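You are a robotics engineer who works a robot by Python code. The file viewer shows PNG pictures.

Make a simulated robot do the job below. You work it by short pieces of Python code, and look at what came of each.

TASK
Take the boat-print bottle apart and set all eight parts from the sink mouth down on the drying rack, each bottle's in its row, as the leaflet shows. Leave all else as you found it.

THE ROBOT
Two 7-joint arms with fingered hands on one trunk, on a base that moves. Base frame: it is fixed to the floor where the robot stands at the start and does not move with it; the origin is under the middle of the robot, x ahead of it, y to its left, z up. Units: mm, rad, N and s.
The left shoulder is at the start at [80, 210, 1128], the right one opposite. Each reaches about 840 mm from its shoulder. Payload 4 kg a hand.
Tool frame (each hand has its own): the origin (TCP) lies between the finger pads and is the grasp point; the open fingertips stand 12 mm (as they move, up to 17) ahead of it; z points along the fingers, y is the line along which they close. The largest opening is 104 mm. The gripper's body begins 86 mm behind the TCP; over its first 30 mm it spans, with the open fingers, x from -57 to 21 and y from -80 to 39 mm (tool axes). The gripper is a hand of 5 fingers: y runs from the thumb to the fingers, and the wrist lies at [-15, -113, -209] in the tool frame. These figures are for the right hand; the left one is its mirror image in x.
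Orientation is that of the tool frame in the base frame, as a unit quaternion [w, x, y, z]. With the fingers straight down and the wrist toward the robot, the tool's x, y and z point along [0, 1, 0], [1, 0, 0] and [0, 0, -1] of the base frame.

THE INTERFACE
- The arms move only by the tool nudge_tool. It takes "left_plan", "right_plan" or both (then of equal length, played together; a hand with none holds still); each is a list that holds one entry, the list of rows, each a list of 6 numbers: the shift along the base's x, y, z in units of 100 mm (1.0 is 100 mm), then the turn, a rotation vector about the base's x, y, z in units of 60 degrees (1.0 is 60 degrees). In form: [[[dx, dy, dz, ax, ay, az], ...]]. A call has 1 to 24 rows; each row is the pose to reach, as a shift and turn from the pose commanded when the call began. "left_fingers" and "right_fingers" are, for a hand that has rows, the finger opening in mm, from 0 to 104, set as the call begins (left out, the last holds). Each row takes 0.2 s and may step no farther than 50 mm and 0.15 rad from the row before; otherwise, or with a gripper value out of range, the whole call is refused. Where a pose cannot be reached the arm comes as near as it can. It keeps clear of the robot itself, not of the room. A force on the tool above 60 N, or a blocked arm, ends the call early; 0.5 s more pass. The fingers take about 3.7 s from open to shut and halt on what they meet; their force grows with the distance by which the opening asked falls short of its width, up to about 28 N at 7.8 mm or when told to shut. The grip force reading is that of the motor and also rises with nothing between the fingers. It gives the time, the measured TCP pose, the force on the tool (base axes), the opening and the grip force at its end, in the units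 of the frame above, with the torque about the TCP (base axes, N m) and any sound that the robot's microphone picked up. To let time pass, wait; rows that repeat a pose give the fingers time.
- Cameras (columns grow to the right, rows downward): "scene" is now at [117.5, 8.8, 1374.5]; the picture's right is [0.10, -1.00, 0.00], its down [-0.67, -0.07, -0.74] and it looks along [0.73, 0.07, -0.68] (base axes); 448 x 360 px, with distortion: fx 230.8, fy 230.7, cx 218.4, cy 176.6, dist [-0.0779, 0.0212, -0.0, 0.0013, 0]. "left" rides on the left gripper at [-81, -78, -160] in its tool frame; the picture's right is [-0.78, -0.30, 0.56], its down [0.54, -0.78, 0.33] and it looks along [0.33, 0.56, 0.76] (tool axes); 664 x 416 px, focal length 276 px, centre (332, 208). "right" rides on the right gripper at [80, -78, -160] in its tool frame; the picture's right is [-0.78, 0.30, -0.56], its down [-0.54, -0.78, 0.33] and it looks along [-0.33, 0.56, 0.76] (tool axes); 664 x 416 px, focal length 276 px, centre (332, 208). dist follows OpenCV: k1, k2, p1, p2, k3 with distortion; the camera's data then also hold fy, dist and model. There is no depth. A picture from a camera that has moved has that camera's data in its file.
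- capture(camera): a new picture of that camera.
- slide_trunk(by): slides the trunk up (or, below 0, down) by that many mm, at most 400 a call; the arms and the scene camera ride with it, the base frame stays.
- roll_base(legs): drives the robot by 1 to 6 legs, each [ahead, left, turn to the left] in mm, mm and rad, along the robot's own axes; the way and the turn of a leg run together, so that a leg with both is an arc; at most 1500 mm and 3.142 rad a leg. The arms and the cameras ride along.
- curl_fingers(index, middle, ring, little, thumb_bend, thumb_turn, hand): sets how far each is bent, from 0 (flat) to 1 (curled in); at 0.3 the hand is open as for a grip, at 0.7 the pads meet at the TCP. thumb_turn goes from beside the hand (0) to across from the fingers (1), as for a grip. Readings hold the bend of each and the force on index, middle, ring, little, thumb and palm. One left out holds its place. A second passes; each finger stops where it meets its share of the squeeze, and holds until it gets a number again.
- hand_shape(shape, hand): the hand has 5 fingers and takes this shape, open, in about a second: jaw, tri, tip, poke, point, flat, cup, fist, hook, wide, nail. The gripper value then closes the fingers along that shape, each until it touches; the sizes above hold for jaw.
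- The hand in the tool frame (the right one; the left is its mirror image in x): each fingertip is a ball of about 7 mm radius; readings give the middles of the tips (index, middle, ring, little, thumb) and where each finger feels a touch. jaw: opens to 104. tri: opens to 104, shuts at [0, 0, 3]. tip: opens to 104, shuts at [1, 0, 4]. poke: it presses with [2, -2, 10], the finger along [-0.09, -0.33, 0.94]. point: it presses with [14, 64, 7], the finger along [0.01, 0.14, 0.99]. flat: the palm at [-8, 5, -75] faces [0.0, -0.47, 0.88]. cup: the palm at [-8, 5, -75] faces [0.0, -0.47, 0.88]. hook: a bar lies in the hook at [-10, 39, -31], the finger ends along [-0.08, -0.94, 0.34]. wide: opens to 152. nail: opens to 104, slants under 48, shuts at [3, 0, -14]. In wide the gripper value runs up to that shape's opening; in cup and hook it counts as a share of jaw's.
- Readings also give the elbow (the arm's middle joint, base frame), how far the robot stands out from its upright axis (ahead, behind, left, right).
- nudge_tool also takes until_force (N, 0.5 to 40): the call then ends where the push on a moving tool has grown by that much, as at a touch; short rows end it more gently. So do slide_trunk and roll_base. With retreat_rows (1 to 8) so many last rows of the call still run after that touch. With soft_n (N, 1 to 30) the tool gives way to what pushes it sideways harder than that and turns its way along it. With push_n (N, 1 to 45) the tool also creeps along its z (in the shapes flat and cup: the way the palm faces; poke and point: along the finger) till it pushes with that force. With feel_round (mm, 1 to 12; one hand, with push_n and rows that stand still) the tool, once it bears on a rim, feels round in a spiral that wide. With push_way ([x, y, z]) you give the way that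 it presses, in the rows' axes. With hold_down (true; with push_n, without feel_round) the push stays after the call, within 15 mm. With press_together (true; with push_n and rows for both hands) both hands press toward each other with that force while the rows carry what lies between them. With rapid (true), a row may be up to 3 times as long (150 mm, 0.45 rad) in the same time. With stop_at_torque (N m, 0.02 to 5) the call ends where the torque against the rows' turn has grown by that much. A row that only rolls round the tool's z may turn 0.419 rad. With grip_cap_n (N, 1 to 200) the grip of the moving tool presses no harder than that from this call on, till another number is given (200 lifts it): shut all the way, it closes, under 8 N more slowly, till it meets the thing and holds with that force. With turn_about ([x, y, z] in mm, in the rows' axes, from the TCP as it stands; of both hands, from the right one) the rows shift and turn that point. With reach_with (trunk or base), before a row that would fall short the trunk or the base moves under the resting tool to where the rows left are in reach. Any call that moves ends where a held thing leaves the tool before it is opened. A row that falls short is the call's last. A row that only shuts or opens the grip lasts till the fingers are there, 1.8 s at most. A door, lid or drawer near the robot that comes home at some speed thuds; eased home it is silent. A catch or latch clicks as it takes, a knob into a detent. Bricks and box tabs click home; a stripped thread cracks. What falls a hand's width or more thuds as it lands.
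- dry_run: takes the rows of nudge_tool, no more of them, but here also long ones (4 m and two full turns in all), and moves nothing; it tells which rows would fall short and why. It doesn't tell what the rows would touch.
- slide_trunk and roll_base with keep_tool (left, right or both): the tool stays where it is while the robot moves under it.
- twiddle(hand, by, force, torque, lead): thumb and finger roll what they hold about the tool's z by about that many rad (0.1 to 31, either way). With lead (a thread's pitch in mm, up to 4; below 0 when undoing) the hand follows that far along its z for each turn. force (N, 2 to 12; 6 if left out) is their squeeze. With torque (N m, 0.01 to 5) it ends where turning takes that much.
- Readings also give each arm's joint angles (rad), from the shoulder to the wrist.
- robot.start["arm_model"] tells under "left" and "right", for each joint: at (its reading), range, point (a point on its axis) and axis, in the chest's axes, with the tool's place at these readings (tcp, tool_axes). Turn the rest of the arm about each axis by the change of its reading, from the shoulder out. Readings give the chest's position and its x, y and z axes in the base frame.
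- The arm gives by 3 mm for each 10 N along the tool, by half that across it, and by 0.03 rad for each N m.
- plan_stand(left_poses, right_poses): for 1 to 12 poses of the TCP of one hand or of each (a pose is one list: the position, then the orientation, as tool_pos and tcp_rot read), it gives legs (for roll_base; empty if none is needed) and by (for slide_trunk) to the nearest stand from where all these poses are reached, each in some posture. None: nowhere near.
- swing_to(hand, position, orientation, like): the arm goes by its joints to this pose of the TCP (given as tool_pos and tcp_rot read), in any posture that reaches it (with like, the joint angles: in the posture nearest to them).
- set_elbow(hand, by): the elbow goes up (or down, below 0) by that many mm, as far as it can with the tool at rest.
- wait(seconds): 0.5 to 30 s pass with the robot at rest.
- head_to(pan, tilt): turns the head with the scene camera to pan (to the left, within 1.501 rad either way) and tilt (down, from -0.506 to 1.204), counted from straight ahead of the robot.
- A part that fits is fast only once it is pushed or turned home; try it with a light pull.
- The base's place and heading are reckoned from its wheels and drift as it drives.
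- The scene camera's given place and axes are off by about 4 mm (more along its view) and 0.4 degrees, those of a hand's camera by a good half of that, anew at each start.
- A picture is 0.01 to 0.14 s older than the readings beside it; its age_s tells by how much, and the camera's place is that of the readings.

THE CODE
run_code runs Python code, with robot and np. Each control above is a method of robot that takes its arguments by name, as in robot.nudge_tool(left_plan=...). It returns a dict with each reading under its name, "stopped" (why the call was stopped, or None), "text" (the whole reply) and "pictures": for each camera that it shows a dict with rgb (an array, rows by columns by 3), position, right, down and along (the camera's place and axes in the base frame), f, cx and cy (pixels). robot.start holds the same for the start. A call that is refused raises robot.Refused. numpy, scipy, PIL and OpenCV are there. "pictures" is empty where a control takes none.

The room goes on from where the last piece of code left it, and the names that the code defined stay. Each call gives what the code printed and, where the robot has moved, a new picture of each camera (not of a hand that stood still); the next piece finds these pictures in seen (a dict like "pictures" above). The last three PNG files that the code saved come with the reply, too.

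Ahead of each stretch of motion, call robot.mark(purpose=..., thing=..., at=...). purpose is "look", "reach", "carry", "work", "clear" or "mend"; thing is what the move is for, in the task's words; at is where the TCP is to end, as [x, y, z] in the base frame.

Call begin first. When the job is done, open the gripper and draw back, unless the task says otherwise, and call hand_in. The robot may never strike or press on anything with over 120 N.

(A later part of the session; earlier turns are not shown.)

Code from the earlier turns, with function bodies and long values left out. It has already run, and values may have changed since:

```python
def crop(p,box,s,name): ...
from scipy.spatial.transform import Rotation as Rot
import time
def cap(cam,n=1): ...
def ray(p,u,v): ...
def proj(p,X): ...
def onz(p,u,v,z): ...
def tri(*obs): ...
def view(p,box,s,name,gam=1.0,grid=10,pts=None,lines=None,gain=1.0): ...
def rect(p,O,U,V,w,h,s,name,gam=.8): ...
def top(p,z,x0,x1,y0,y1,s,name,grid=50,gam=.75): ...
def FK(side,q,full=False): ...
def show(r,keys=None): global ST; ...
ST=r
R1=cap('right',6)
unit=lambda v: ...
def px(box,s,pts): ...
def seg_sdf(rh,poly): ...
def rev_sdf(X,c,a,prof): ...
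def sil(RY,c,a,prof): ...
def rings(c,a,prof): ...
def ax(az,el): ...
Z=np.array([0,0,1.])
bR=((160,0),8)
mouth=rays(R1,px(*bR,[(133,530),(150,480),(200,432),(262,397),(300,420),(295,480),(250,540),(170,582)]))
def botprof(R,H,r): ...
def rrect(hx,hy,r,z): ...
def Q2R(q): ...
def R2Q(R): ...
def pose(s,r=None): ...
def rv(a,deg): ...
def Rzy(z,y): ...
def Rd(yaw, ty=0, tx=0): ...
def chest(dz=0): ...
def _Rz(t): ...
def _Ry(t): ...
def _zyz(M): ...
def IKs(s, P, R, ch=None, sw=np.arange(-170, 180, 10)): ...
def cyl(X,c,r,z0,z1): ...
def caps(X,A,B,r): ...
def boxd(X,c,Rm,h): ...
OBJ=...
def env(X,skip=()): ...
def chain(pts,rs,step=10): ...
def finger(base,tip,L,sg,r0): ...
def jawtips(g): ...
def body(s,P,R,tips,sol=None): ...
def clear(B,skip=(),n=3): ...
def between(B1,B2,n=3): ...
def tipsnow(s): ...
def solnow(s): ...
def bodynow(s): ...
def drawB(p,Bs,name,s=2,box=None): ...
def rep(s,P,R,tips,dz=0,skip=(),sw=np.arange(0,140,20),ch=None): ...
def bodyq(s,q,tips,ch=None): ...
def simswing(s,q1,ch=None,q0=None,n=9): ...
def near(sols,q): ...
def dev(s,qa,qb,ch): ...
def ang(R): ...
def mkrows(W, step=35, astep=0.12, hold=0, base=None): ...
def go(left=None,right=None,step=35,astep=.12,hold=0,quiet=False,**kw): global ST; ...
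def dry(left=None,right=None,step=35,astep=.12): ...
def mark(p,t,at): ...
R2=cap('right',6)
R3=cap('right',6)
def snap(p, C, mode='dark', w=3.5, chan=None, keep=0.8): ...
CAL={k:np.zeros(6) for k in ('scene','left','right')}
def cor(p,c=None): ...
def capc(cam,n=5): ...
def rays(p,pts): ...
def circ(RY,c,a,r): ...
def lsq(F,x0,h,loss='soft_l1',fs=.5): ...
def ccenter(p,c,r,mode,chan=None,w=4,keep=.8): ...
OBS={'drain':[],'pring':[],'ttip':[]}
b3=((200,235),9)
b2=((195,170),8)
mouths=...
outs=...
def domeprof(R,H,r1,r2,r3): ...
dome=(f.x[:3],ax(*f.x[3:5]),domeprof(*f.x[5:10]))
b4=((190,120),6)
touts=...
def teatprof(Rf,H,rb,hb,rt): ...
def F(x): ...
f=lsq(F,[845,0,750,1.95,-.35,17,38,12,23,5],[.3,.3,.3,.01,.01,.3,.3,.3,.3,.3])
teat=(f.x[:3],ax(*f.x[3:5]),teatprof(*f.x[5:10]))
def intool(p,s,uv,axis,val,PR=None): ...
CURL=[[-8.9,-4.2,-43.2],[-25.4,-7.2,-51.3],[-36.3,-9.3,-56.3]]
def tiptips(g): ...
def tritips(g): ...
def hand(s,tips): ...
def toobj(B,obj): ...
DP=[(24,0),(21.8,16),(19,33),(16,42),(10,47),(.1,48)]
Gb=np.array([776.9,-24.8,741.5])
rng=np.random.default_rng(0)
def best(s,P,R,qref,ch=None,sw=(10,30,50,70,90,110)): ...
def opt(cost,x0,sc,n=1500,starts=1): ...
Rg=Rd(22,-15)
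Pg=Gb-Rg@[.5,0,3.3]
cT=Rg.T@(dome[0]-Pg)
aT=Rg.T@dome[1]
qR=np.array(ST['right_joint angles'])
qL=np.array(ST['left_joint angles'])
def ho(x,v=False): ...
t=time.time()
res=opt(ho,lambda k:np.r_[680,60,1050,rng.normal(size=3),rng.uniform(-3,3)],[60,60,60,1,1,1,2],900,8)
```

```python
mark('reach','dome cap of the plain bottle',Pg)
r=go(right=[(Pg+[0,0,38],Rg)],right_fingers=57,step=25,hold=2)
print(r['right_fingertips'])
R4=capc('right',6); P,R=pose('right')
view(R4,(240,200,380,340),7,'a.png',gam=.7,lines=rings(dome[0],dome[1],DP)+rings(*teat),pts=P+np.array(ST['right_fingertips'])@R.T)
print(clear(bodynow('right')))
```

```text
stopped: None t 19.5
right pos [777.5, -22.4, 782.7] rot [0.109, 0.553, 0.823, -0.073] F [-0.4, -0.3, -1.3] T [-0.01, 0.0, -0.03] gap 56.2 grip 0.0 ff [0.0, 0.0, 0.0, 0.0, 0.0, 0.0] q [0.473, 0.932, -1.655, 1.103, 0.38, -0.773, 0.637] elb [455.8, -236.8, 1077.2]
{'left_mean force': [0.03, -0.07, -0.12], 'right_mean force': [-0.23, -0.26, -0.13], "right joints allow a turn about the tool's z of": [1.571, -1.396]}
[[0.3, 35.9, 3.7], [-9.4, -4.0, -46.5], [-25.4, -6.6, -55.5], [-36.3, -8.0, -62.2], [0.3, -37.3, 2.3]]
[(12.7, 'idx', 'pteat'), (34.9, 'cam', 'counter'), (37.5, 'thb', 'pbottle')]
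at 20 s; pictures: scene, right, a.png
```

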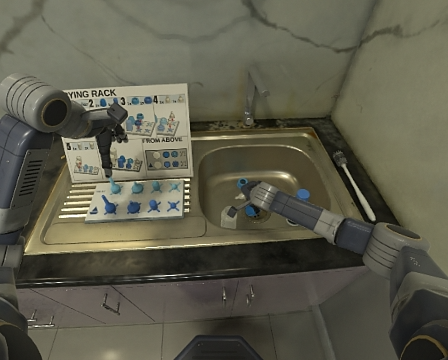

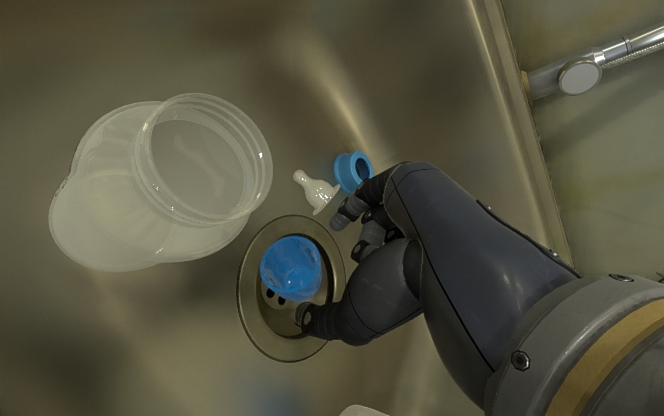

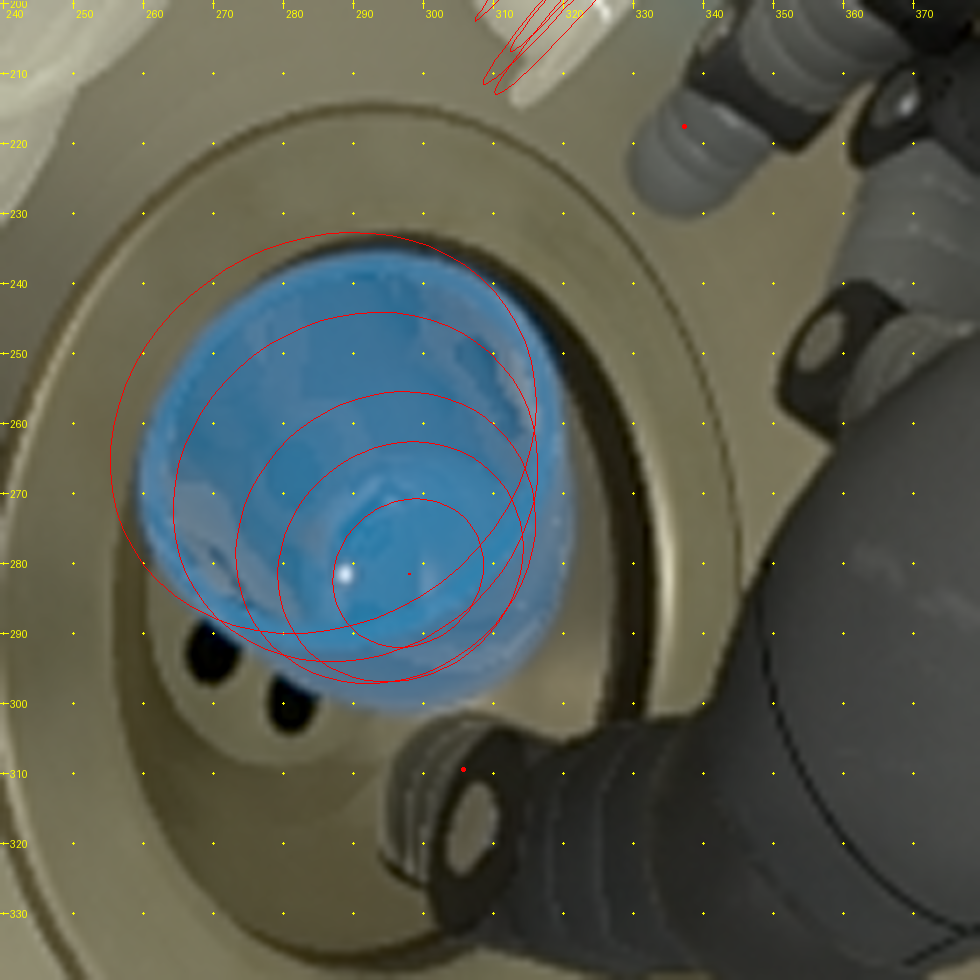

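```python
for k,c,r_,m,ch_ in (('drain',[779,-46,735],57.4,'dark',None),):
    o=ccenter(R4,c,r_,m,ch_,w=6,keep=.7); print(o); OBS[k].append((R4,o[0]))
view(R4,(280,140,390,230),9,'b.png',gam=.7,lines=rings(*teat))
def BA(v=True):
    keys=[k for k in OBS if len(OBS[k])>1]; pics={}
    for k in keys:
        for p,uv in OBS[k]: pics[id(p)]=p
    ids=list(pics); cams=['scene','left','right']
    def res(x,ret=False):
        cp={i:cor(pics[i],x[6*cams.index(pics[i]['cam']):][:6]+np.r_[x[18+3*n:21+3*n],0,0,0]) for n,i in enumerate(ids)}
        out=[];PT={}
        for k in keys:
            A=np.zeros((3,3));b=np.zeros(3);L=[]
            for p,uv in OBS[k]:
                o,d=ray(cp[id(p)],*uv); w=1/(1.0 if p['cam']=='scene' else .5); M=(np.eye(3)-np.outer(d,d))*w; A+=M@M;b+=M@M@o;L.append((M,o))
            X=np.linalg.solve(A,b); PT[k]=X; out+=[M@(X-o) for M,o in L]
        pr=np.r_[x[:6]/[3,3,5,.3,.3,.3],x[6:12]/[1.7,1.7,2.7,.2,.2,.2],x[12:18]/[1.7,1.7,2.7,.2,.2,.2],x[18:]/.7]
        return PT if ret else np.r_[np.concatenate(out),pr]
    x=np.zeros(18+3*len(ids))
    for it in range(2):
        r0=res(x); J=np.stack([(res(x+np.eye(len(x))[i]*.05)-r0)/.05 for i in range(len(x))],1); x=x-np.linalg.lstsq(J,r0,rcond=None)[0]
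    for i,c in enumerate(cams): CAL[c]=x[6*i:6*i+6]
    if v: print(CAL,'rms',np.sqrt((res(x)**2).mean()).round(2),'perpic max',np.abs(x[18:]).max().round(1))
    return res(x,True)
PT=BA(); print({k:PT[k] for k in ('drain','pring','ttip','tB0','bF0')})
```

```text
(array([300.652, 283.115]), array([780.378, -47.881, 735.   ]), np.float64(58.26615938076432), np.float64(0.09405622985076979))
{'scene': array([ 0.331, -0.297, -2.03 ,  0.037,  0.009, -0.119]), 'left': array([ 0.22 ,  0.861,  0.926, -0.038,  0.018,  0.125]), 'right': array([ 0.51 , -0.888, -2.869,  0.059,  0.025,  0.087])} rms 0.27 perpic max 0.9
{'drain': array([777.269, -43.354, 740.271]), 'pring': array([904.042,   1.457, 760.495]), 'ttip': array([830.694,  31.847, 745.915]), 'tB0': array([771.543, 229.466, 909.709]), 'bF0': array([682.799, 414.934, 908.874])}
at 20 s; pictures: b.png
```

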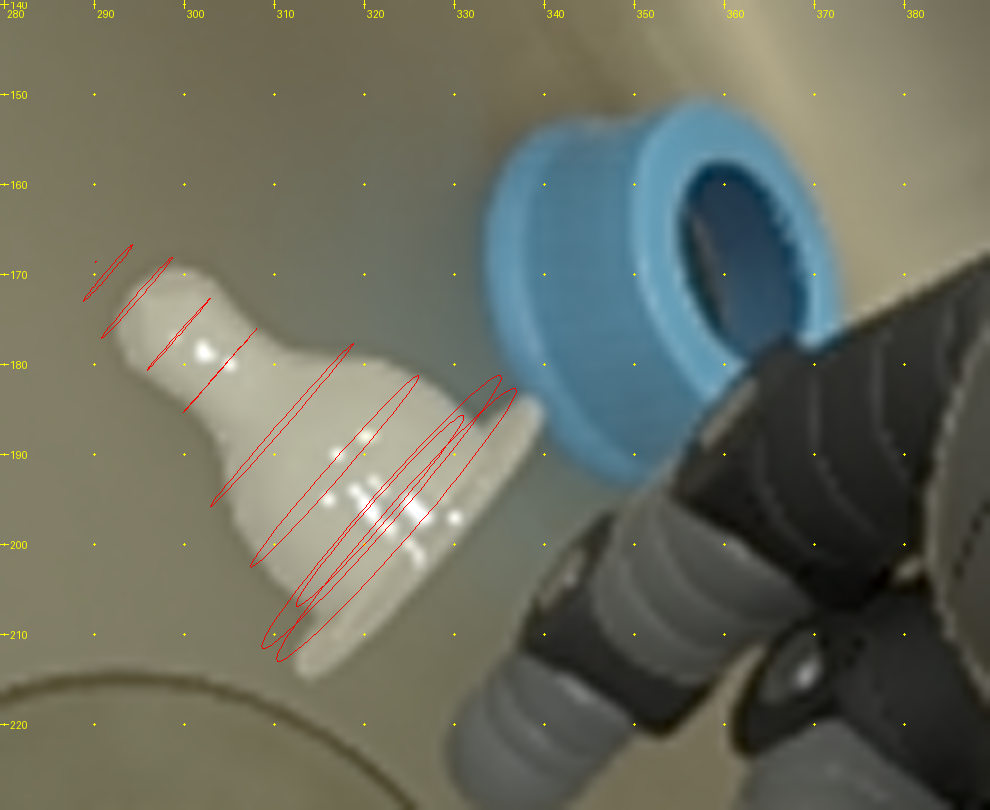

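```python
OBS['ttip'].append((R4,(298.2,175.2))); OBS['pring'].append((R4,(362.2,169.5)))
PT=BA(); print({k:PT[k] for k in ('drain','pring','ttip','tB0','bF0')})
def back(p,RY): return proj(p,RY[0]+RY[1]*300)
b5=((240,200),7)
mo=[(p,back(p,r)) for p,r in zip((R1,R3,R2),mouths)]+[(R4,px(*b5,[(138,480),(160,395),(220,315),(300,265),(380,250),(470,270),(535,330),(565,400),(150,550),(185,605)]))]
ou=[(p,back(p,r)) for p,r in zip((R1,R3,R2),outs)]+[(R4,px(*b5,[(575,520),(562,610),(510,680),(410,713),(330,692),(250,650)]))]
mo_=[rays(cor(p),u) for p,u in mo]; ou_=[rays(cor(p),u) for p,u in ou]
def F(x):
    a=ax(x[3],x[4]); return np.concatenate([sil(r,x[:3],a,domeprof(*x[5:10]))*w for r,w in zip(ou_,(.5,1,1,2))]+[circ(m,x[:3],a,x[5])*w for m,w in zip(mo_,(.5,1,1,2))]+[(x[7:10]-[21.5,19,15])*.2])
f=lsq(F,[775,-19,747,-1.2,-.6,23,50,21.5,19,15],[.3,.3,.3,.01,.01,.3,.3,.3,.3,.3]);print('dome',f.x,np.degrees(f.x[3:5]),f.fun.round(1))
dome=(f.x[:3],ax(*f.x[3:5]),domeprof(*f.x[5:10]))
to=[(p,back(p,r)) for p,r in zip((R1,R2,R3),touts)]+[(R4,px((280,140),9,[(113,320),(135,280),(175,265),(215,282),(265,338),(340,353),(420,375),(470,418),(528,396),(542,415),(440,555),(312,680),(294,665),(290,600),(240,535),(215,440),(135,372)]))]
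to_=[rays(cor(p),u) for p,u in to]
f=lsq(lambda x:np.concatenate([sil(r,x[:3],ax(x[3],x[4]),teatprof(*x[5:10]))*w for r,w in zip(to_,(.5,1,1,2))]),[838,0,755,1.75,-.35,17,38,12,23,5],[.3,.3,.3,.01,.01,.3,.3,.3,.3,.3]);print('teat',f.x,np.degrees(f.x[3:5]),f.fun.round(1))
teat=(f.x[:3],ax(*f.x[3:5]),teatprof(*f.x[5:10]))
view(cor(R4),(240,160,380,340),6,'a.png',gam=.7,lines=rings(*dome)+rings(*teat),pts=P+np.array(ST['right_fingertips'])@R.T)
```

```text
{'scene': array([ 0.32 , -0.348, -2.112,  0.06 ,  0.042, -0.1  ]), 'left': array([0.238, 0.672, 0.79 , 0.011, 0.026, 0.137]), 'right': array([ 0.83 , -1.044, -3.073,  0.051,  0.075,  0.055])} rms 0.3 perpic max 1.1
{'drain': array([777.854, -43.83 , 740.109]), 'pring': array([904.135,   0.804, 761.008]), 'ttip': array([831.086,  31.406, 745.892]), 'tB0': array([771.802, 229.078, 909.962]), 'bF0': array([683.178, 414.611, 909.042])}
dome [771.771 -18.867 751.648  -1.143  -0.55   23.698  48.9    20.8    19.351  13.491] [-65.509 -31.509] [ 0.4 -0.3 -0.4 -0.8 -1.1 -0.8 -0.4 -0.2  1.3  0.2  0.7  0.7  0.4 -0.5 -0.6 -0.  -0.6 -0.5 -0.  -1.2 -0.4 -0.2  1.8  0.4  2.1  1.   0.  -0.5 -1.9 -1.5 -0.
  0.2  1.1  0.2 -0.   1.7  0.4  0.5 -0.4 -0.7 -0.1  0.9  0.8  0.6  0.9  1.7  1.7  0.8  0.6 -0.4 -0.1 -0.9 -1.4 -0.9 -0.1 -0.2  0.7  1.1  2.1  2.1  0.8  0.2
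 -0.1 -1.1 -1.7 -0.  -0.6 -0.7 -0.4 -0.6 -0.7 -0.8  0.7  0.4  0.9 -0.1  0.1 -0.3]
teat [837.008   0.397 755.573   1.769  -0.3    19.633  38.047  13.088  21.612   5.678] [101.373 -17.184] [ 0.4 -0.1 -0.1  0.1 -0.3 -0.4  0.1  0.2 -0.5 -0.2  0.2 -0.3  0.5  0.2  2.3  1.1  2.1 -0.1  0.4 -0.3 -1.  -0.4 -1.2 -2.5 -1.3  1.3  0.8 -0.1  0.   0.9 -0.7
 -0.1 -0.6 -0.  -1.   0.9  0.6  0.3 -0.3 -0.1 -0.8 -0.1  0.2 -1.4  0.1  0.2 -1.1 -2.  -0.  -0.2  0.6 -2.  -0.1  0.1 -0.4  1. ]
at 20 s; pictures: a.png
```

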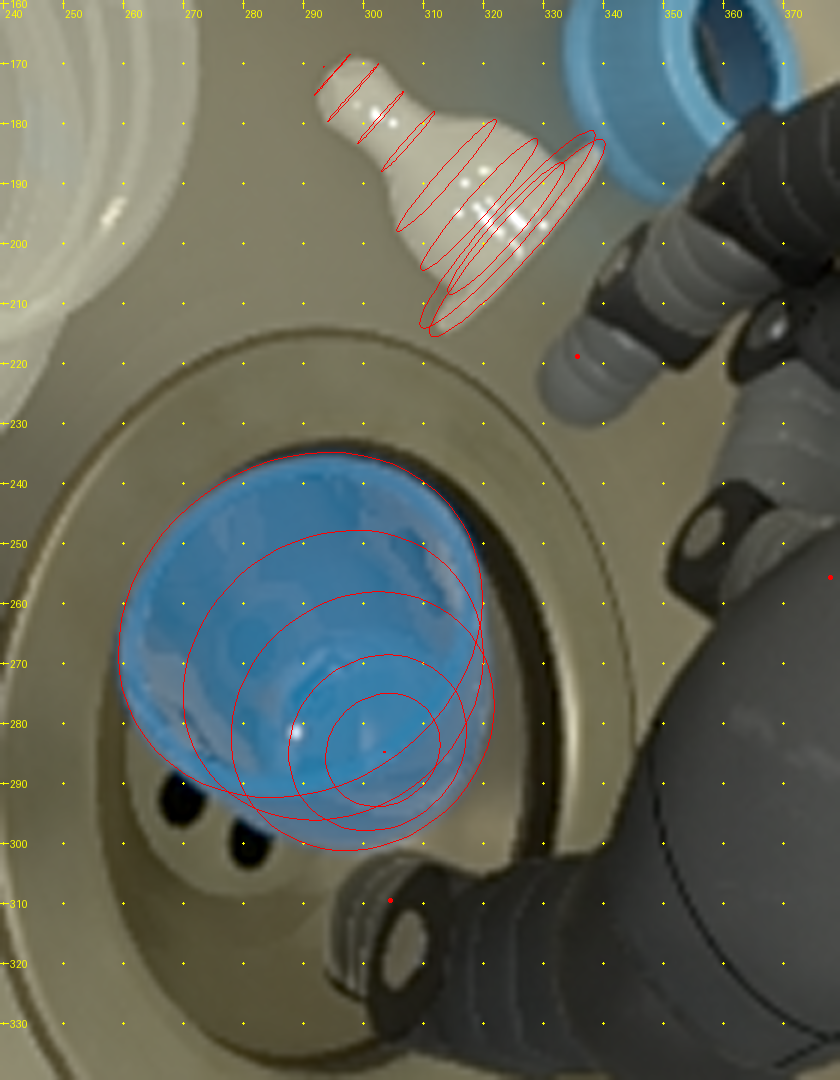

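```python
ZF=739.
Gb=dome[0]+dome[1]*8; Gb[2]=747.0; Rg=Rd(23,-15); Pg=Gb-Rg@[.3,-.7,3.2]; print(Pg)
r=go(right=[(Pg,Rg)],step=8,until_force=3,hold=1)
R5=capc('right',5); P,R=pose('right'); print(P+np.array(ST['right_fingertips'])[[0,4]]@R.T)
view(R5,(270,160,400,340),6,'a.png',gam=.7,lines=rings(dome[0],dome[1],[(23.7,0),(22.5,8)]),pts=P+np.array(ST['right_fingertips'])@R.T)
```

```text
[775.033 -24.305 750.169]
stopped: stopped in row 6 (right hand): the force on the tool changed by as much as was asked; the commanded pose now lies on the row's line, as far along as the tool got t 21.6
right pos [775.3, -26.1, 752.0] rot [0.108, 0.549, 0.825, -0.073] F [0.8, -0.9, -0.2] T [-0.01, 0.01, 0.0] gap 56.4 grip 0.0 ff [0.1, 0.0, 0.0, 0.0, 0.0, 0.0] q [0.449, 0.881, -1.653, 1.009, 0.342, -0.691, 0.639] elb [452.1, -227.7, 1065.7]
{"right joints allow a turn about the tool's z of": [1.396, -0.349], 'stopped in row 6 (right hand)': "the force on the tool changed by as much as was asked; the commanded pose now lies on the row's line, as far along as the tool got"}
[[808.67  -12.863 748.281]
 [741.004 -40.779 749.77 ]]
at 22 s; pictures: scene, right, a.png
```

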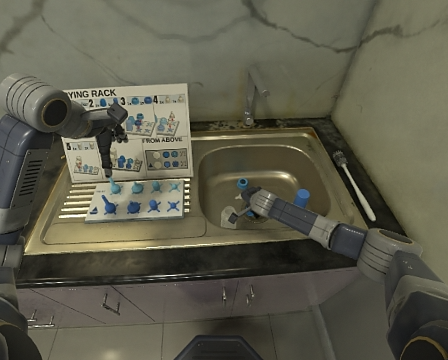

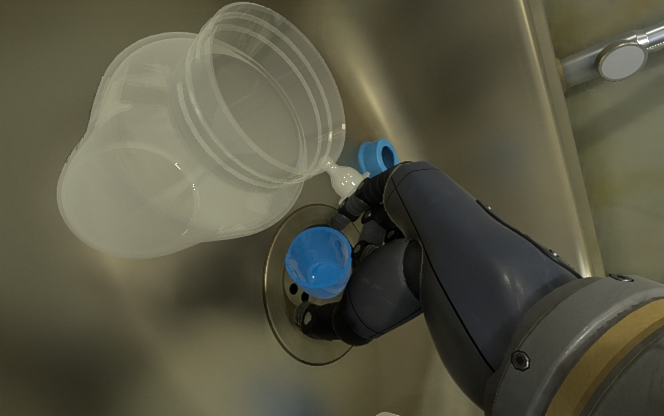

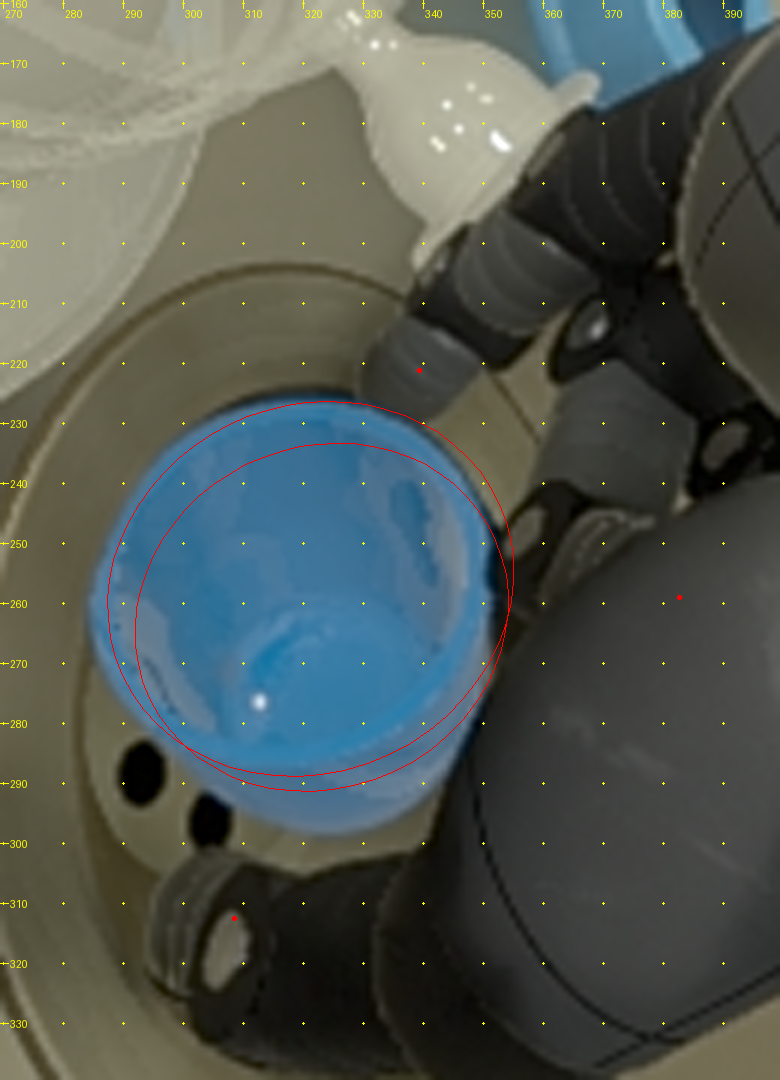

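```python
r2=robot.capture(camera='right'); print([k for k in r2 if k!='pictures']); print(r2['text'][:600])
p=r2['pictures']['right']; print(R.T@(p['position']-P), R.T@p['right'],R.T@p['down'],R.T@p['along'])
P0,R0_=pose('right',robot.start); p=robot.start['pictures']['right']; print(R0_.T@(p['position']-P0), R0_.T@p['right'],R0_.T@p['down'],R0_.T@p['along'])
print(ST['pictures'].keys()); 
if 'right' in ST['pictures']: print(R.T@(ST['pictures']['right']['position']-P))
print(clear(bodynow('right'),n=5))
```

```text
['stopped', 'text', 'taken']
taken
[  82.282  -78.675 -159.042] [-0.777  0.295 -0.557] [-0.535 -0.776  0.334] [-0.334  0.557  0.761]
[  80.026  -79.226 -159.675] [-0.775  0.296 -0.558] [-0.535 -0.777  0.331] [-0.336  0.555  0.761]
dict_keys([])
[(0.9, 'idx', 'pteat'), (2.0, 'idx', 'floor'), (20.0, 'wrist', 'counter'), (26.7, 'cam', 'pbottle'), (62.3, 'idx', 'pring')]
at 22 s; pictures: none, as the robot has not moved
```

```python
CT={}
for s in ('left','right'):
    m=1 if s=='right' else -1
    Rm=np.stack([unit([-.7762,.2965*m,-.5564*m]),unit([-.535*m,-.7773,.3311]),unit([-.3343*m,.5548,.7619])],1); u_,_,vt=np.linalg.svd(Rm)
    CT[s]=(np.array([80.2 if m==1 else -81.3,-78.4,-159.8]),u_@vt)
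def campose(p):
    p=p.get('raw',p); s=p['cam']; M=np.stack([p['right'],p['down'],p['along']],1); u_,_,vt=np.linalg.svd(M@CT[s][1].T); R=u_@vt
    return p['position']-R@CT[s][0],R
def grip(s,g,n=4,**kw):
    r=robot.nudge_tool(**{s+'_plan':[[[0]*6]*n],s+'_fingers':g},**kw); show(r,[s]); print(r[s+'_fingertips']); return r
print(campose(R5)[0])
r=grip('right',0,n=1,grip_cap_n=9)
```

```text
[774.674 -24.184 750.815]
stopped: None t 23.1
right pos [775.2, -26.5, 751.5] rot [0.109, 0.55, 0.825, -0.072] F [-1.0, 0.0, -0.8] T [0.02, 0.01, -0.02] gap 39.7 grip 9.4 ff [8.7, 0.0, 0.0, 0.0, 8.5, 0.0] q [0.449, 0.881, -1.653, 1.007, 0.34, -0.689, 0.639] elb [454.1, -228.1, 1066.9]
{'left_mean force': [0.07, 0.29, -0.16], 'right_mean force': [-0.02, 0.05, 0.11], 'right_touch': [[0.1, 21.6, 3.4], None, None, None, [-0.4, -25.1, 2.0]], "right joints allow a turn about the tool's z of": [1.396, -0.349]}
[[-0.3, 25.8, 4.4], [-8.8, -3.9, -52.8], [-24.8, -7.3, -61.2], [-35.0, -8.0, -66.7], [-0.2, -29.2, 2.4]]
at 23 s; pictures: scene, right
```

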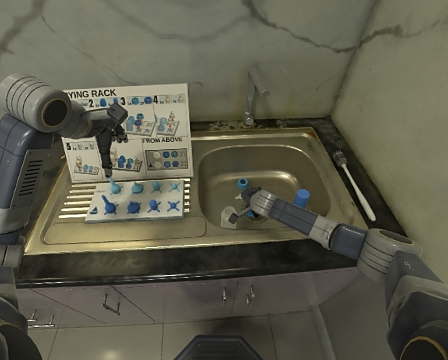

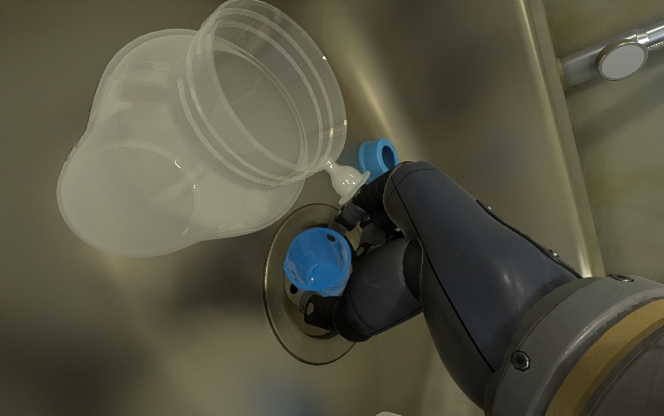

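```python
R6=capc('right',4)
for p,t_ in ((R1,(473.8,-267.2,995.7)),(R2,(732.6,-58.8,981.9)),(R3,(768.1,-33.5,924.6)),(R4,(777.5,-22.4,782.7)),(R5,(775.3,-26.1,752)),(R6,(775.2,-26.5,751.5))): print(campose(p)[0]-t_)
P,R=pose('right')
mark('carry','dome cap of the plain bottle',[660,110,1110])
r=go(right=[(P+[-1,3,12],R),(P+[-2,4,45],R),(P+[-10,4,215],R)],step=[6,16,40],hold=1); print(r['right_fingertips'],r.get('right_touch'))
R7=capc('right',5); print(campose(R7)[0]-pose('right')[0])
view(R7,(270,190,390,340),6,'a.png',gam=.7); view(R6,(270,190,390,340),6,'b.png',gam=.7)
```

```text
[-2.995 -0.617  0.863]
[0.183 1.194 0.622]
[-0.521  1.618 -1.029]
[-0.546 -0.63   0.927]
[-0.626  1.916 -1.185]
[-0.644  1.899 -1.161]
stopped: None t 25.9
right pos [766.5, -22.9, 968.1] rot [0.109, 0.55, 0.825, -0.072] F [-0.9, 0.1, 0.0] T [0.03, 0.0, 0.04] gap 40.0 grip 8.9 ff [8.6, 0.1, 0.0, 0.1, 8.4, 0.1] q [0.576, 1.216, -1.494, 1.517, 0.665, -1.182, 0.531] elb [476.3, -277.2, 1151.6]
{'right_touch': [[1.1, 20.9, 4.0], None, None, None, [-0.3, -23.7, 1.2]], "right joints allow a turn about the tool's z of": [2.443, -2.094]}
[[-0.3, 25.8, 4.4], [-8.9, -3.4, -59.5], [-24.7, -4.7, -65.8], [-36.5, -5.3, -70.7], [-0.2, -29.2, 2.4]] [[1.1, 20.9, 4.0], None, None, None, [-0.3, -23.7, 1.2]]
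[-2.324  1.443 -1.533]
at 26 s; pictures: scene, right, a.png, b.png
```

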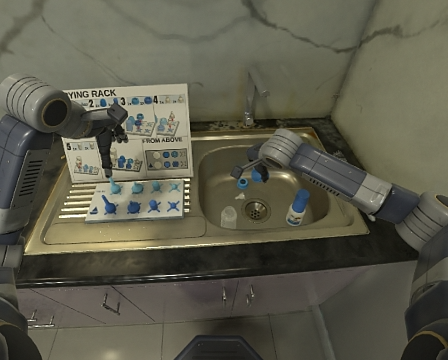

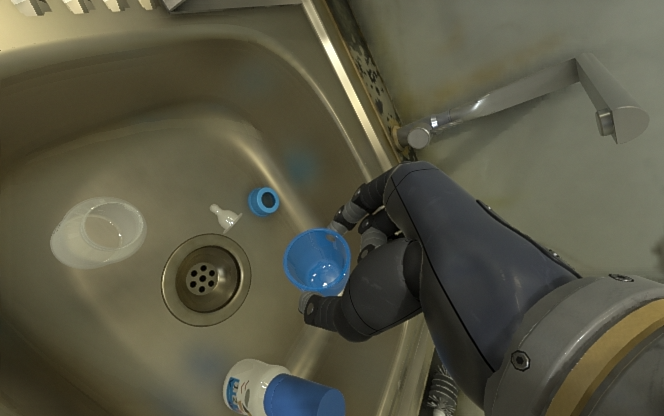

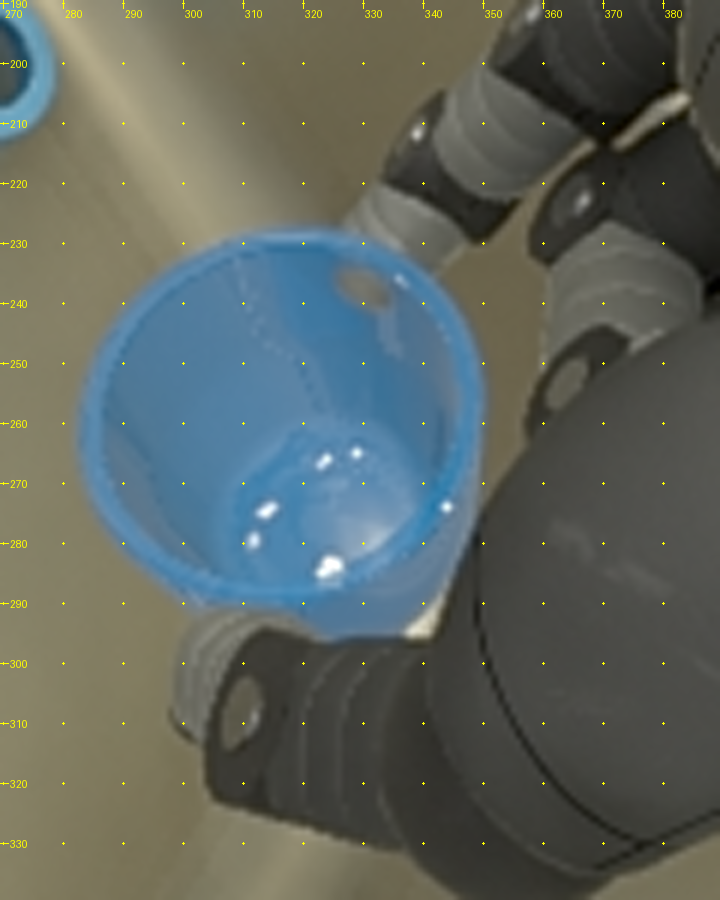

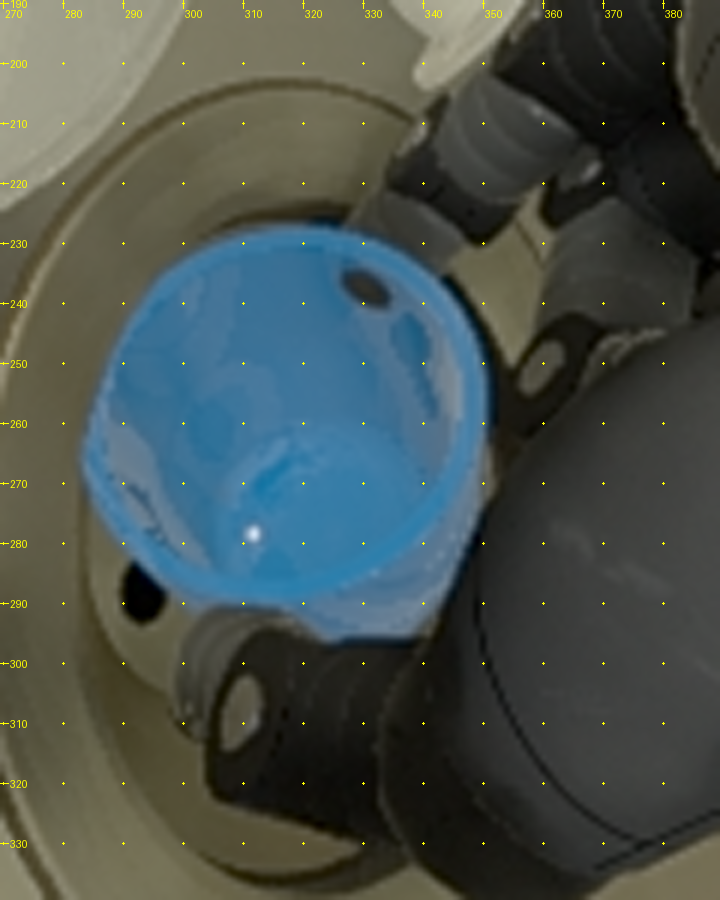

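```python
def toolcam(p,P=np.zeros(3),R=np.eye(3)):
    s=p['cam']; q={k:v for k,v in p.items() if k!='raw'}; M=R@CT[s][1]
    q.update(position=P+R@CT[s][0],right=M[:,0],down=M[:,1],along=M[:,2]); return cor(q)
DP=[(23.3,0),(21.3,16),(19,33),(16,42),(10,47.5),(.1,49)]
T7=toolcam(R7); b7=((270,190),6)
m7=px(*b7,[(78,430),(105,335),(190,255),(310,226),(410,255),(470,325),(485,400),(460,490),(380,570),(270,607),(170,585),(105,520)]); o7=px(*b7,[(478,490),(455,565),(405,625),(350,640)])
def F(x):
    a=unit([x[3],x[4],1]); return np.r_[circ(rays(T7,m7),x[:3],a,23.3),sil(rays(T7,o7),x[:3],a,DP),(x[:3]-[7.5,-1,0])*.2]
f=lsq(F,[7,-1,0,-.9,0],[.3,.3,.3,.02,.02]); cT=f.x[:3]; aT=unit([f.x[3],f.x[4],1]); print(cT,aT,f.fun.round(1))
qR=np.array(ST['right_joint angles'])
def ho(x,v=False):
    PR=x[:3]; RR=Rot.from_rotvec(x[3:6]).as_matrix()@Rg; a=RR@aT; c=PR+RR@cT
    RL=Rzy(-a,RR[:,1])@rv(Z,np.degrees(x[6])); PL=c+a*33
    oR,cR=best('right',PR,RR,qR); 
    if oR is None: return 200
    oL,cL=best('left',PL,RL,qL)
    if oL is None: return 100+cR
    camz=(PR+RR@[84,-85,-170])[2]; wz=oR['W'][2]
    k=cR+cL+.7*(ang(RR@Rg.T)+.7*ang(RL@Rd(-20).T))+np.linalg.norm(PR-[680,100,1060])/250+max(0,985-camz)/30+max(0,1020-wz)/30
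    if v:
        BR=body('right',PR,RR,tiptips(46),oR);BL=body('left',PL,RL,tritips(50),oL)
        print('%.2f'%k,PR.round(),'a',a.round(2),'Rz',RR[:,2].round(2),'Ry',RR[:,1].round(2),'Ly',RL[:,1].round(2),'roll',np.degrees(x[6]).round(),'ang',ang(RR@Rg.T).round(2),ang(RL@Rd(-20).T).round(2)); print('   ',oR['sw'],oR['q'].round(2),oL['sw'],oL['q'].round(2),between(BR,BL,2),clear(BR,n=1),clear(BL,n=1)); return PR,RR,PL,RL,oR,oL
    return k
x0=res[0][1].copy(); x0[2]+=80
res2=opt(ho,x0,[60,60,60,1,1,1,2],900,3)
for c,x in res2[::-1]: PR,RR,PL,RL,oR,oL=ho(x,True)
def simrows(s,rows,tips=None,skip=(),other=None,ch=None,every=1):
    q=np.array(ST[s+'_joint angles']); tips=tipsnow(s) if tips is None else tips
    for i,(P,R) in enumerate(rows):
        sl=IKs(s,P,R,ch,np.arange(-30,150,5))
        if not sl: print(i,'no IK'); continue
        o=min(sl,key=lambda o:np.linalg.norm(o['q']-q)); dq=np.abs(o['q']-q).max(); q=o['q']; B=body(s,P,R,tips,o)
        if i%every==0 or i==len(rows)-1 or dq>.6: print(i,P.round(),'sw',o['sw'],q.round(2),'dq %.2f mg %.2f'%(dq,o['mg']),clear(B,skip,2),between(B,other,1) if other else '')
rows=dry(right=[(PR,RR)]); simrows('right',rows['right'],other=bodynow('left'))
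```

```text
[ 8.407 -2.923 -1.759] [-0.679  0.093  0.728] [ 0.4  0.4 -0.2 -0.4  0.1  0.2  0.2  0.1 -0.3  0.   0.2  0.   0.3 -0.2  0.3 -0.5  0.2 -0.4 -0.4]
4.00 [ 651.  133. 1124.] a [0.27 0.34 0.9 ] Rz [ 0.73 -0.19  0.66] Ry [ 0.51  0.79 -0.34] Ly [ 0.89 -0.44 -0.1 ] roll 82.0 ang 2.25 0.45
    70 [ 0.32  0.92 -1.98  1.76 -1.12 -1.4  -0.51] 50 [ 0.52  1.26 -0.9   1.63  1.32 -1.56  0.62] [(17.6, 'rng', 'thb'), (20.4, 'lit', 'thb')] [(59.8, 'cam', 'counter')] [(183.9, 'fore', 'pbF')]
3.97 [ 654.  125. 1104.] a [0.36 0.39 0.85] Rz [ 0.81 -0.13  0.57] Ry [ 0.43  0.79 -0.43] Ly [ 0.89 -0.41 -0.19] roll 82.0 ang 2.24 0.55
    70 [ 0.41  0.93 -2.03  1.84 -1.02 -1.31 -0.53] 50 [ 0.51  1.23 -0.93  1.56  1.35 -1.54  0.66] [(17.7, 'rng', 'thb'), (20.5, 'lit', 'thb')] [(59.8, 'cam', 'counter')] [(178.0, 'fore', 'pbF')]
3.90 [ 659.  160. 1115.] a [0.3  0.37 0.88] Rz [ 0.82 -0.06  0.57] Ry [ 0.31  0.88 -0.37] Ly [ 0.9  -0.42 -0.14] roll 92.0 ang 2.24 0.5
    90 [ 0.23  1.18 -2.11  1.8  -0.88 -1.39 -0.26] 50 [ 0.59  1.25 -0.92  1.59  1.37 -1.55  0.57] [(15.6, 'rng', 'thb'), (18.6, 'lit', 'thb')] [(62.7, 'cam', 'counter')] [(185.7, 'mid', 'leaflet')]
19 rows: every row is in reach
right fingertips at the last pose, as now bent (base frame): [[668.0, 184.0, 1107.0], [603.0, 166.0, 1088.0], [589.0, 173.0, 1097.0], [580.0, 178.0, 1104.0], [650.0, 136.0, 1126.0]]
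0 [761. -13. 976.] sw 75 [ 0.54  1.24 -1.54  1.56  0.57 -1.21  0.56] dq 0.09 mg 0.79 [(120.7, 'fore', 'wall'), (121.6, 'palm', 'tap')] [(217.6, 'wrist', 'cam')]
1 [755.  -4. 984.] sw 75 [ 0.51  1.23 -1.56  1.62  0.46 -1.27  0.56] dq 0.11 mg 0.74 [(128.0, 'fore', 'wall'), (132.1, 'thb', 'pbottle')] [(200.1, 'wrist', 'cam')]
2 [749.   6. 991.] sw 75 [ 0.48  1.22 -1.58  1.66  0.36 -1.32  0.56] dq 0.11 mg 0.69 [(135.3, 'thb', 'pbottle'), (136.2, 'fore', 'wall')] [(186.3, 'wrist', 'cam')]
3 [744.  16. 999.] sw 75 [ 0.44  1.2  -1.6   1.7   0.25 -1.37  0.54] dq 0.10 mg 0.64 [(139.6, 'thb', 'pbottle'), (141.8, 'thb', 'counter')] [(176.6, 'wrist', 'cam')]
4 [ 738.   25. 1007.] sw 75 [ 0.41  1.19 -1.63  1.73  0.15 -1.42  0.51] dq 0.10 mg 0.59 [(133.4, 'cam', 'counter'), (144.8, 'thb', 'pbottle')] [(170.9, 'wrist', 'cam')]
5 [ 732.   35. 1015.] sw 75 [ 0.38  1.17 -1.66  1.75  0.05 -1.46  0.47] dq 0.10 mg 0.55 [(121.4, 'cam', 'counter'), (150.4, 'idx', 'leaflet')] [(169.2, 'wrist', 'cam')]
6 [ 727.   44. 1022.] sw 80 [ 0.33  1.22 -1.74  1.76  0.   -1.5   0.49] dq 0.08 mg 0.51 [(109.6, 'cam', 'counter'), (151.2, 'idx', 'leaflet')] [(171.0, 'wrist', 'cam')]
7 [ 721.   54. 1030.] sw 85 [ 0.28  1.27 -1.82  1.78 -0.04 -1.54  0.51] dq 0.08 mg 0.47 [(98.1, 'cam', 'counter'), (153.5, 'idx', 'leaflet')] [(175.7, 'wrist', 'cam')]
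8 [ 715.   64. 1038.] sw 90 [ 0.23  1.32 -1.9   1.78 -0.08 -1.58  0.52] dq 0.08 mg 0.43 [(87.3, 'cam', 'counter'), (148.8, 'idx', 'rack')] [(182.7, 'wrist', 'cam')]
9 [ 710.   73. 1045.] sw 95 [ 0.18  1.36 -1.98  1.79 -0.11 -1.61  0.52] dq 0.08 mg 0.39 [(77.4, 'cam', 'counter'), (144.4, 'idx', 'rack')] [(191.3, 'wrist', 'cam')]
10 [ 704.   83. 1053.] sw 100 [ 0.13  1.4  -2.05  1.79 -0.14 -1.65  0.51] dq 0.08 mg 0.36 [(68.6, 'cam', 'counter'), (140.7, 'idx', 'rack')] [(183.6, 'palm', 'thb')]
11 [ 698.   93. 1061.] sw 105 [ 0.07  1.44 -2.13  1.79 -0.16 -1.68  0.5 ] dq 0.07 mg 0.32 [(61.2, 'cam', 'counter'), (137.7, 'idx', 'rack')] [(171.7, 'palm', 'thb')]
12 [ 693.  102. 1069.] sw 110 [ 0.02  1.48 -2.2   1.79 -0.18 -1.71  0.49] dq 0.07 mg 0.29 [(55.4, 'cam', 'counter'), (135.5, 'idx', 'rack')] [(161.5, 'palm', 'thb')]
13 [ 687.  112. 1076.] sw 115 [-0.03  1.51 -2.27  1.79 -0.2  -1.74  0.47] dq 0.07 mg 0.27 [(51.4, 'cam', 'counter'), (134.3, 'idx', 'rack')] [(152.9, 'palm', 'thb')]
14 [ 681.  121. 1084.] sw 120 [-0.08  1.54 -2.34  1.79 -0.22 -1.76  0.44] dq 0.07 mg 0.22 [(49.3, 'cam', 'counter'), (133.9, 'palm', 'rack')] [(146.0, 'palm', 'thb')]
15 [ 676.  131. 1092.] sw 125 [-0.13  1.57 -2.41  1.79 -0.24 -1.77  0.41] dq 0.07 mg 0.16 [(49.3, 'cam', 'counter'), (134.0, 'palm', 'rack')] [(140.7, 'palm', 'thb')]
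16 [ 670.  141. 1100.] sw 130 [-0.17  1.61 -2.48  1.79 -0.26 -1.78  0.38] dq 0.07 mg 0.09 [(51.5, 'cam', 'counter'), (134.8, 'palm', 'rack')] [(136.8, 'palm', 'thb')]
17 [ 664.  150. 1107.] sw 135 [-0.21  1.64 -2.54  1.79 -0.28 -1.78  0.34] dq 0.06 mg 0.03 [(55.9, 'cam', 'counter'), (136.3, 'palm', 'rack')] [(134.2, 'palm', 'thb')]
18 [ 659.  160. 1115.] sw 135 [-0.19  1.63 -2.54  1.8  -0.38 -1.76  0.23] dq 0.10 mg 0.02 [(62.7, 'cam', 'counter'), (138.5, 'palm', 'rack')] [(130.6, 'lit', 'thb')]
at 26 s; pictures: scene
```

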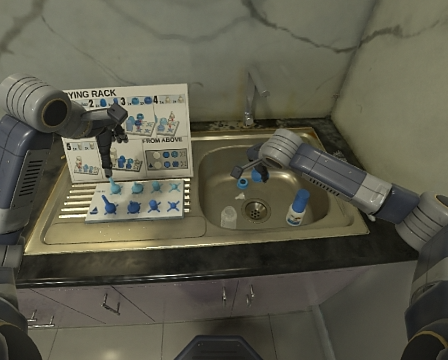

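```python
CMD={}
def sync(s,pic=None):
    P,R=pose(s)
    if pic is not None: P=(P+campose(pic)[0])/2
    CMD[s]=(P,R)
def blend(s,P,R,g):
    P0,R0=CMD[s]; CMD[s]=(P0+g*(P-P0),Rot.from_rotvec(g*Rot.from_matrix(R@R0.T).as_rotvec()).as_matrix()@R0)
def go(left=None,right=None,step=35,astep=.12,hold=0,quiet=False,free=True,**kw):
    global ST
    W={s:w for s,w in (('left',left),('right',right)) if w}
    rows,plan=mkrows(W,step,astep,hold,CMD); r=robot.nudge_tool(**plan,**kw); ST=r
    for s in W:
        CMD[s]=rows[s][-1]; e=pose(s)[0]-CMD[s][0]
        if r['stopped'] or any(k in kw for k in('push_n','soft_n')) or np.linalg.norm(e)>8: sync(s); print(s,'resync, off by',e.round(1))
        elif free: blend(s,*pose(s),.3)
    if not quiet or r['stopped']: show(r,list(W))
    return r
def dry(left=None,right=None,step=35,astep=.12):
    W={s:w for s,w in (('left',left),('right',right)) if w}
    rows,plan=mkrows(W,step,astep,0,CMD); r=robot.dry_run(**plan); print(len(next(iter(rows.values()))),'rows:',[l for l in r['text'].split('\n') if 'fingertips' not in l]); return rows
L2=capc('left',5); sync('left',L2); sync('right',R7)
rows=dry(right=[(PR,RR)],left=[(PL-55*RL[:,2],RL)])
print(min(between(body('right',*a,tiptips(46)),body('left',*b,tritips(80)),1) for a,b in zip(rows['right'],rows['left'])))
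mark('carry','dome cap of the plain bottle',PR)
r=robot.hand_shape(shape='tri',hand='left'); ST=r; print(r['left_fingertips'])
r=go(right=[(PR,RR)],left=[(PL-55*RL[:,2],RL)],left_fingers=56,hold=1); print(r['left_fingertips'],r['right_fingertips'])
L3=capc('left',6);R8=capc('right',5);S3=capc('scene',6)
P,R=CMD['right']; ob=(P+R@cT,R@aT,DP)
view(L3,(270,170,450,350),5,'a.png',gam=.7,lines=rings(*ob)); u,v=proj(S3,P)[0].astype(int)
view(S3,(u-50,v-60,u+50,v+40),9,'b.png',gam=.7,lines=rings(*ob))
```

```text
19 rows: ['every row is in reach']
[(57.4, 'lit', 'thb')]
[[-7.0, 57.7, 3.6], [8.5, 58.8, 4.0], [24.8, -6.3, -53.1], [35.8, -9.2, -56.0], [0.3, -59.5, 2.1]]
stopped: None t 31.9
left pos [686.8, 185.1, 1185.8] rot [0.069, 0.808, 0.537, -0.233] F [-0.4, -0.4, 0.4] T [0.01, -0.05, -0.03] gap 54.7 grip 0.1 ff [0.0, 0.0, 0.1, 0.0, 0.1, 0.0] q [0.452, 1.269, -0.63, 1.475, 1.269, -1.778, 0.508] elb [495.0, 443.3, 1153.7]
right pos [658.3, 162.6, 1114.8] rot [0.854, -0.092, 0.456, -0.233] F [-0.4, 0.2, 0.0] T [-0.03, 0.02, -0.03] gap 40.0 grip 8.9 ff [8.7, 0.1, 0.1, 0.1, 8.5, 0.0] q [0.077, 1.388, -2.269, 1.808, -0.691, -1.58, -0.087] elb [546.6, -147.5, 1214.6]
{'right_touch': [[0.8, 21.6, 4.3], None, None, None, [0.4, -24.1, 1.5]], "left joints allow a turn about the tool's z of": [1.571, -1.571], "right joints allow a turn about the tool's z of": [2.793, -1.222]}
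[[-8.6, 34.5, 4.2], [9.6, 35.1, 3.6], [25.2, -6.7, -55.0], [36.1, -8.4, -62.2], [-0.1, -34.7, 3.1]] [[-0.3, 25.8, 4.4], [-8.9, -3.4, -59.5], [-24.7, -4.7, -65.8], [-36.5, -5.3, -70.7], [-0.2, -29.2, 2.4]]
at 32 s; pictures: scene, right, left, a.png, b.png
```

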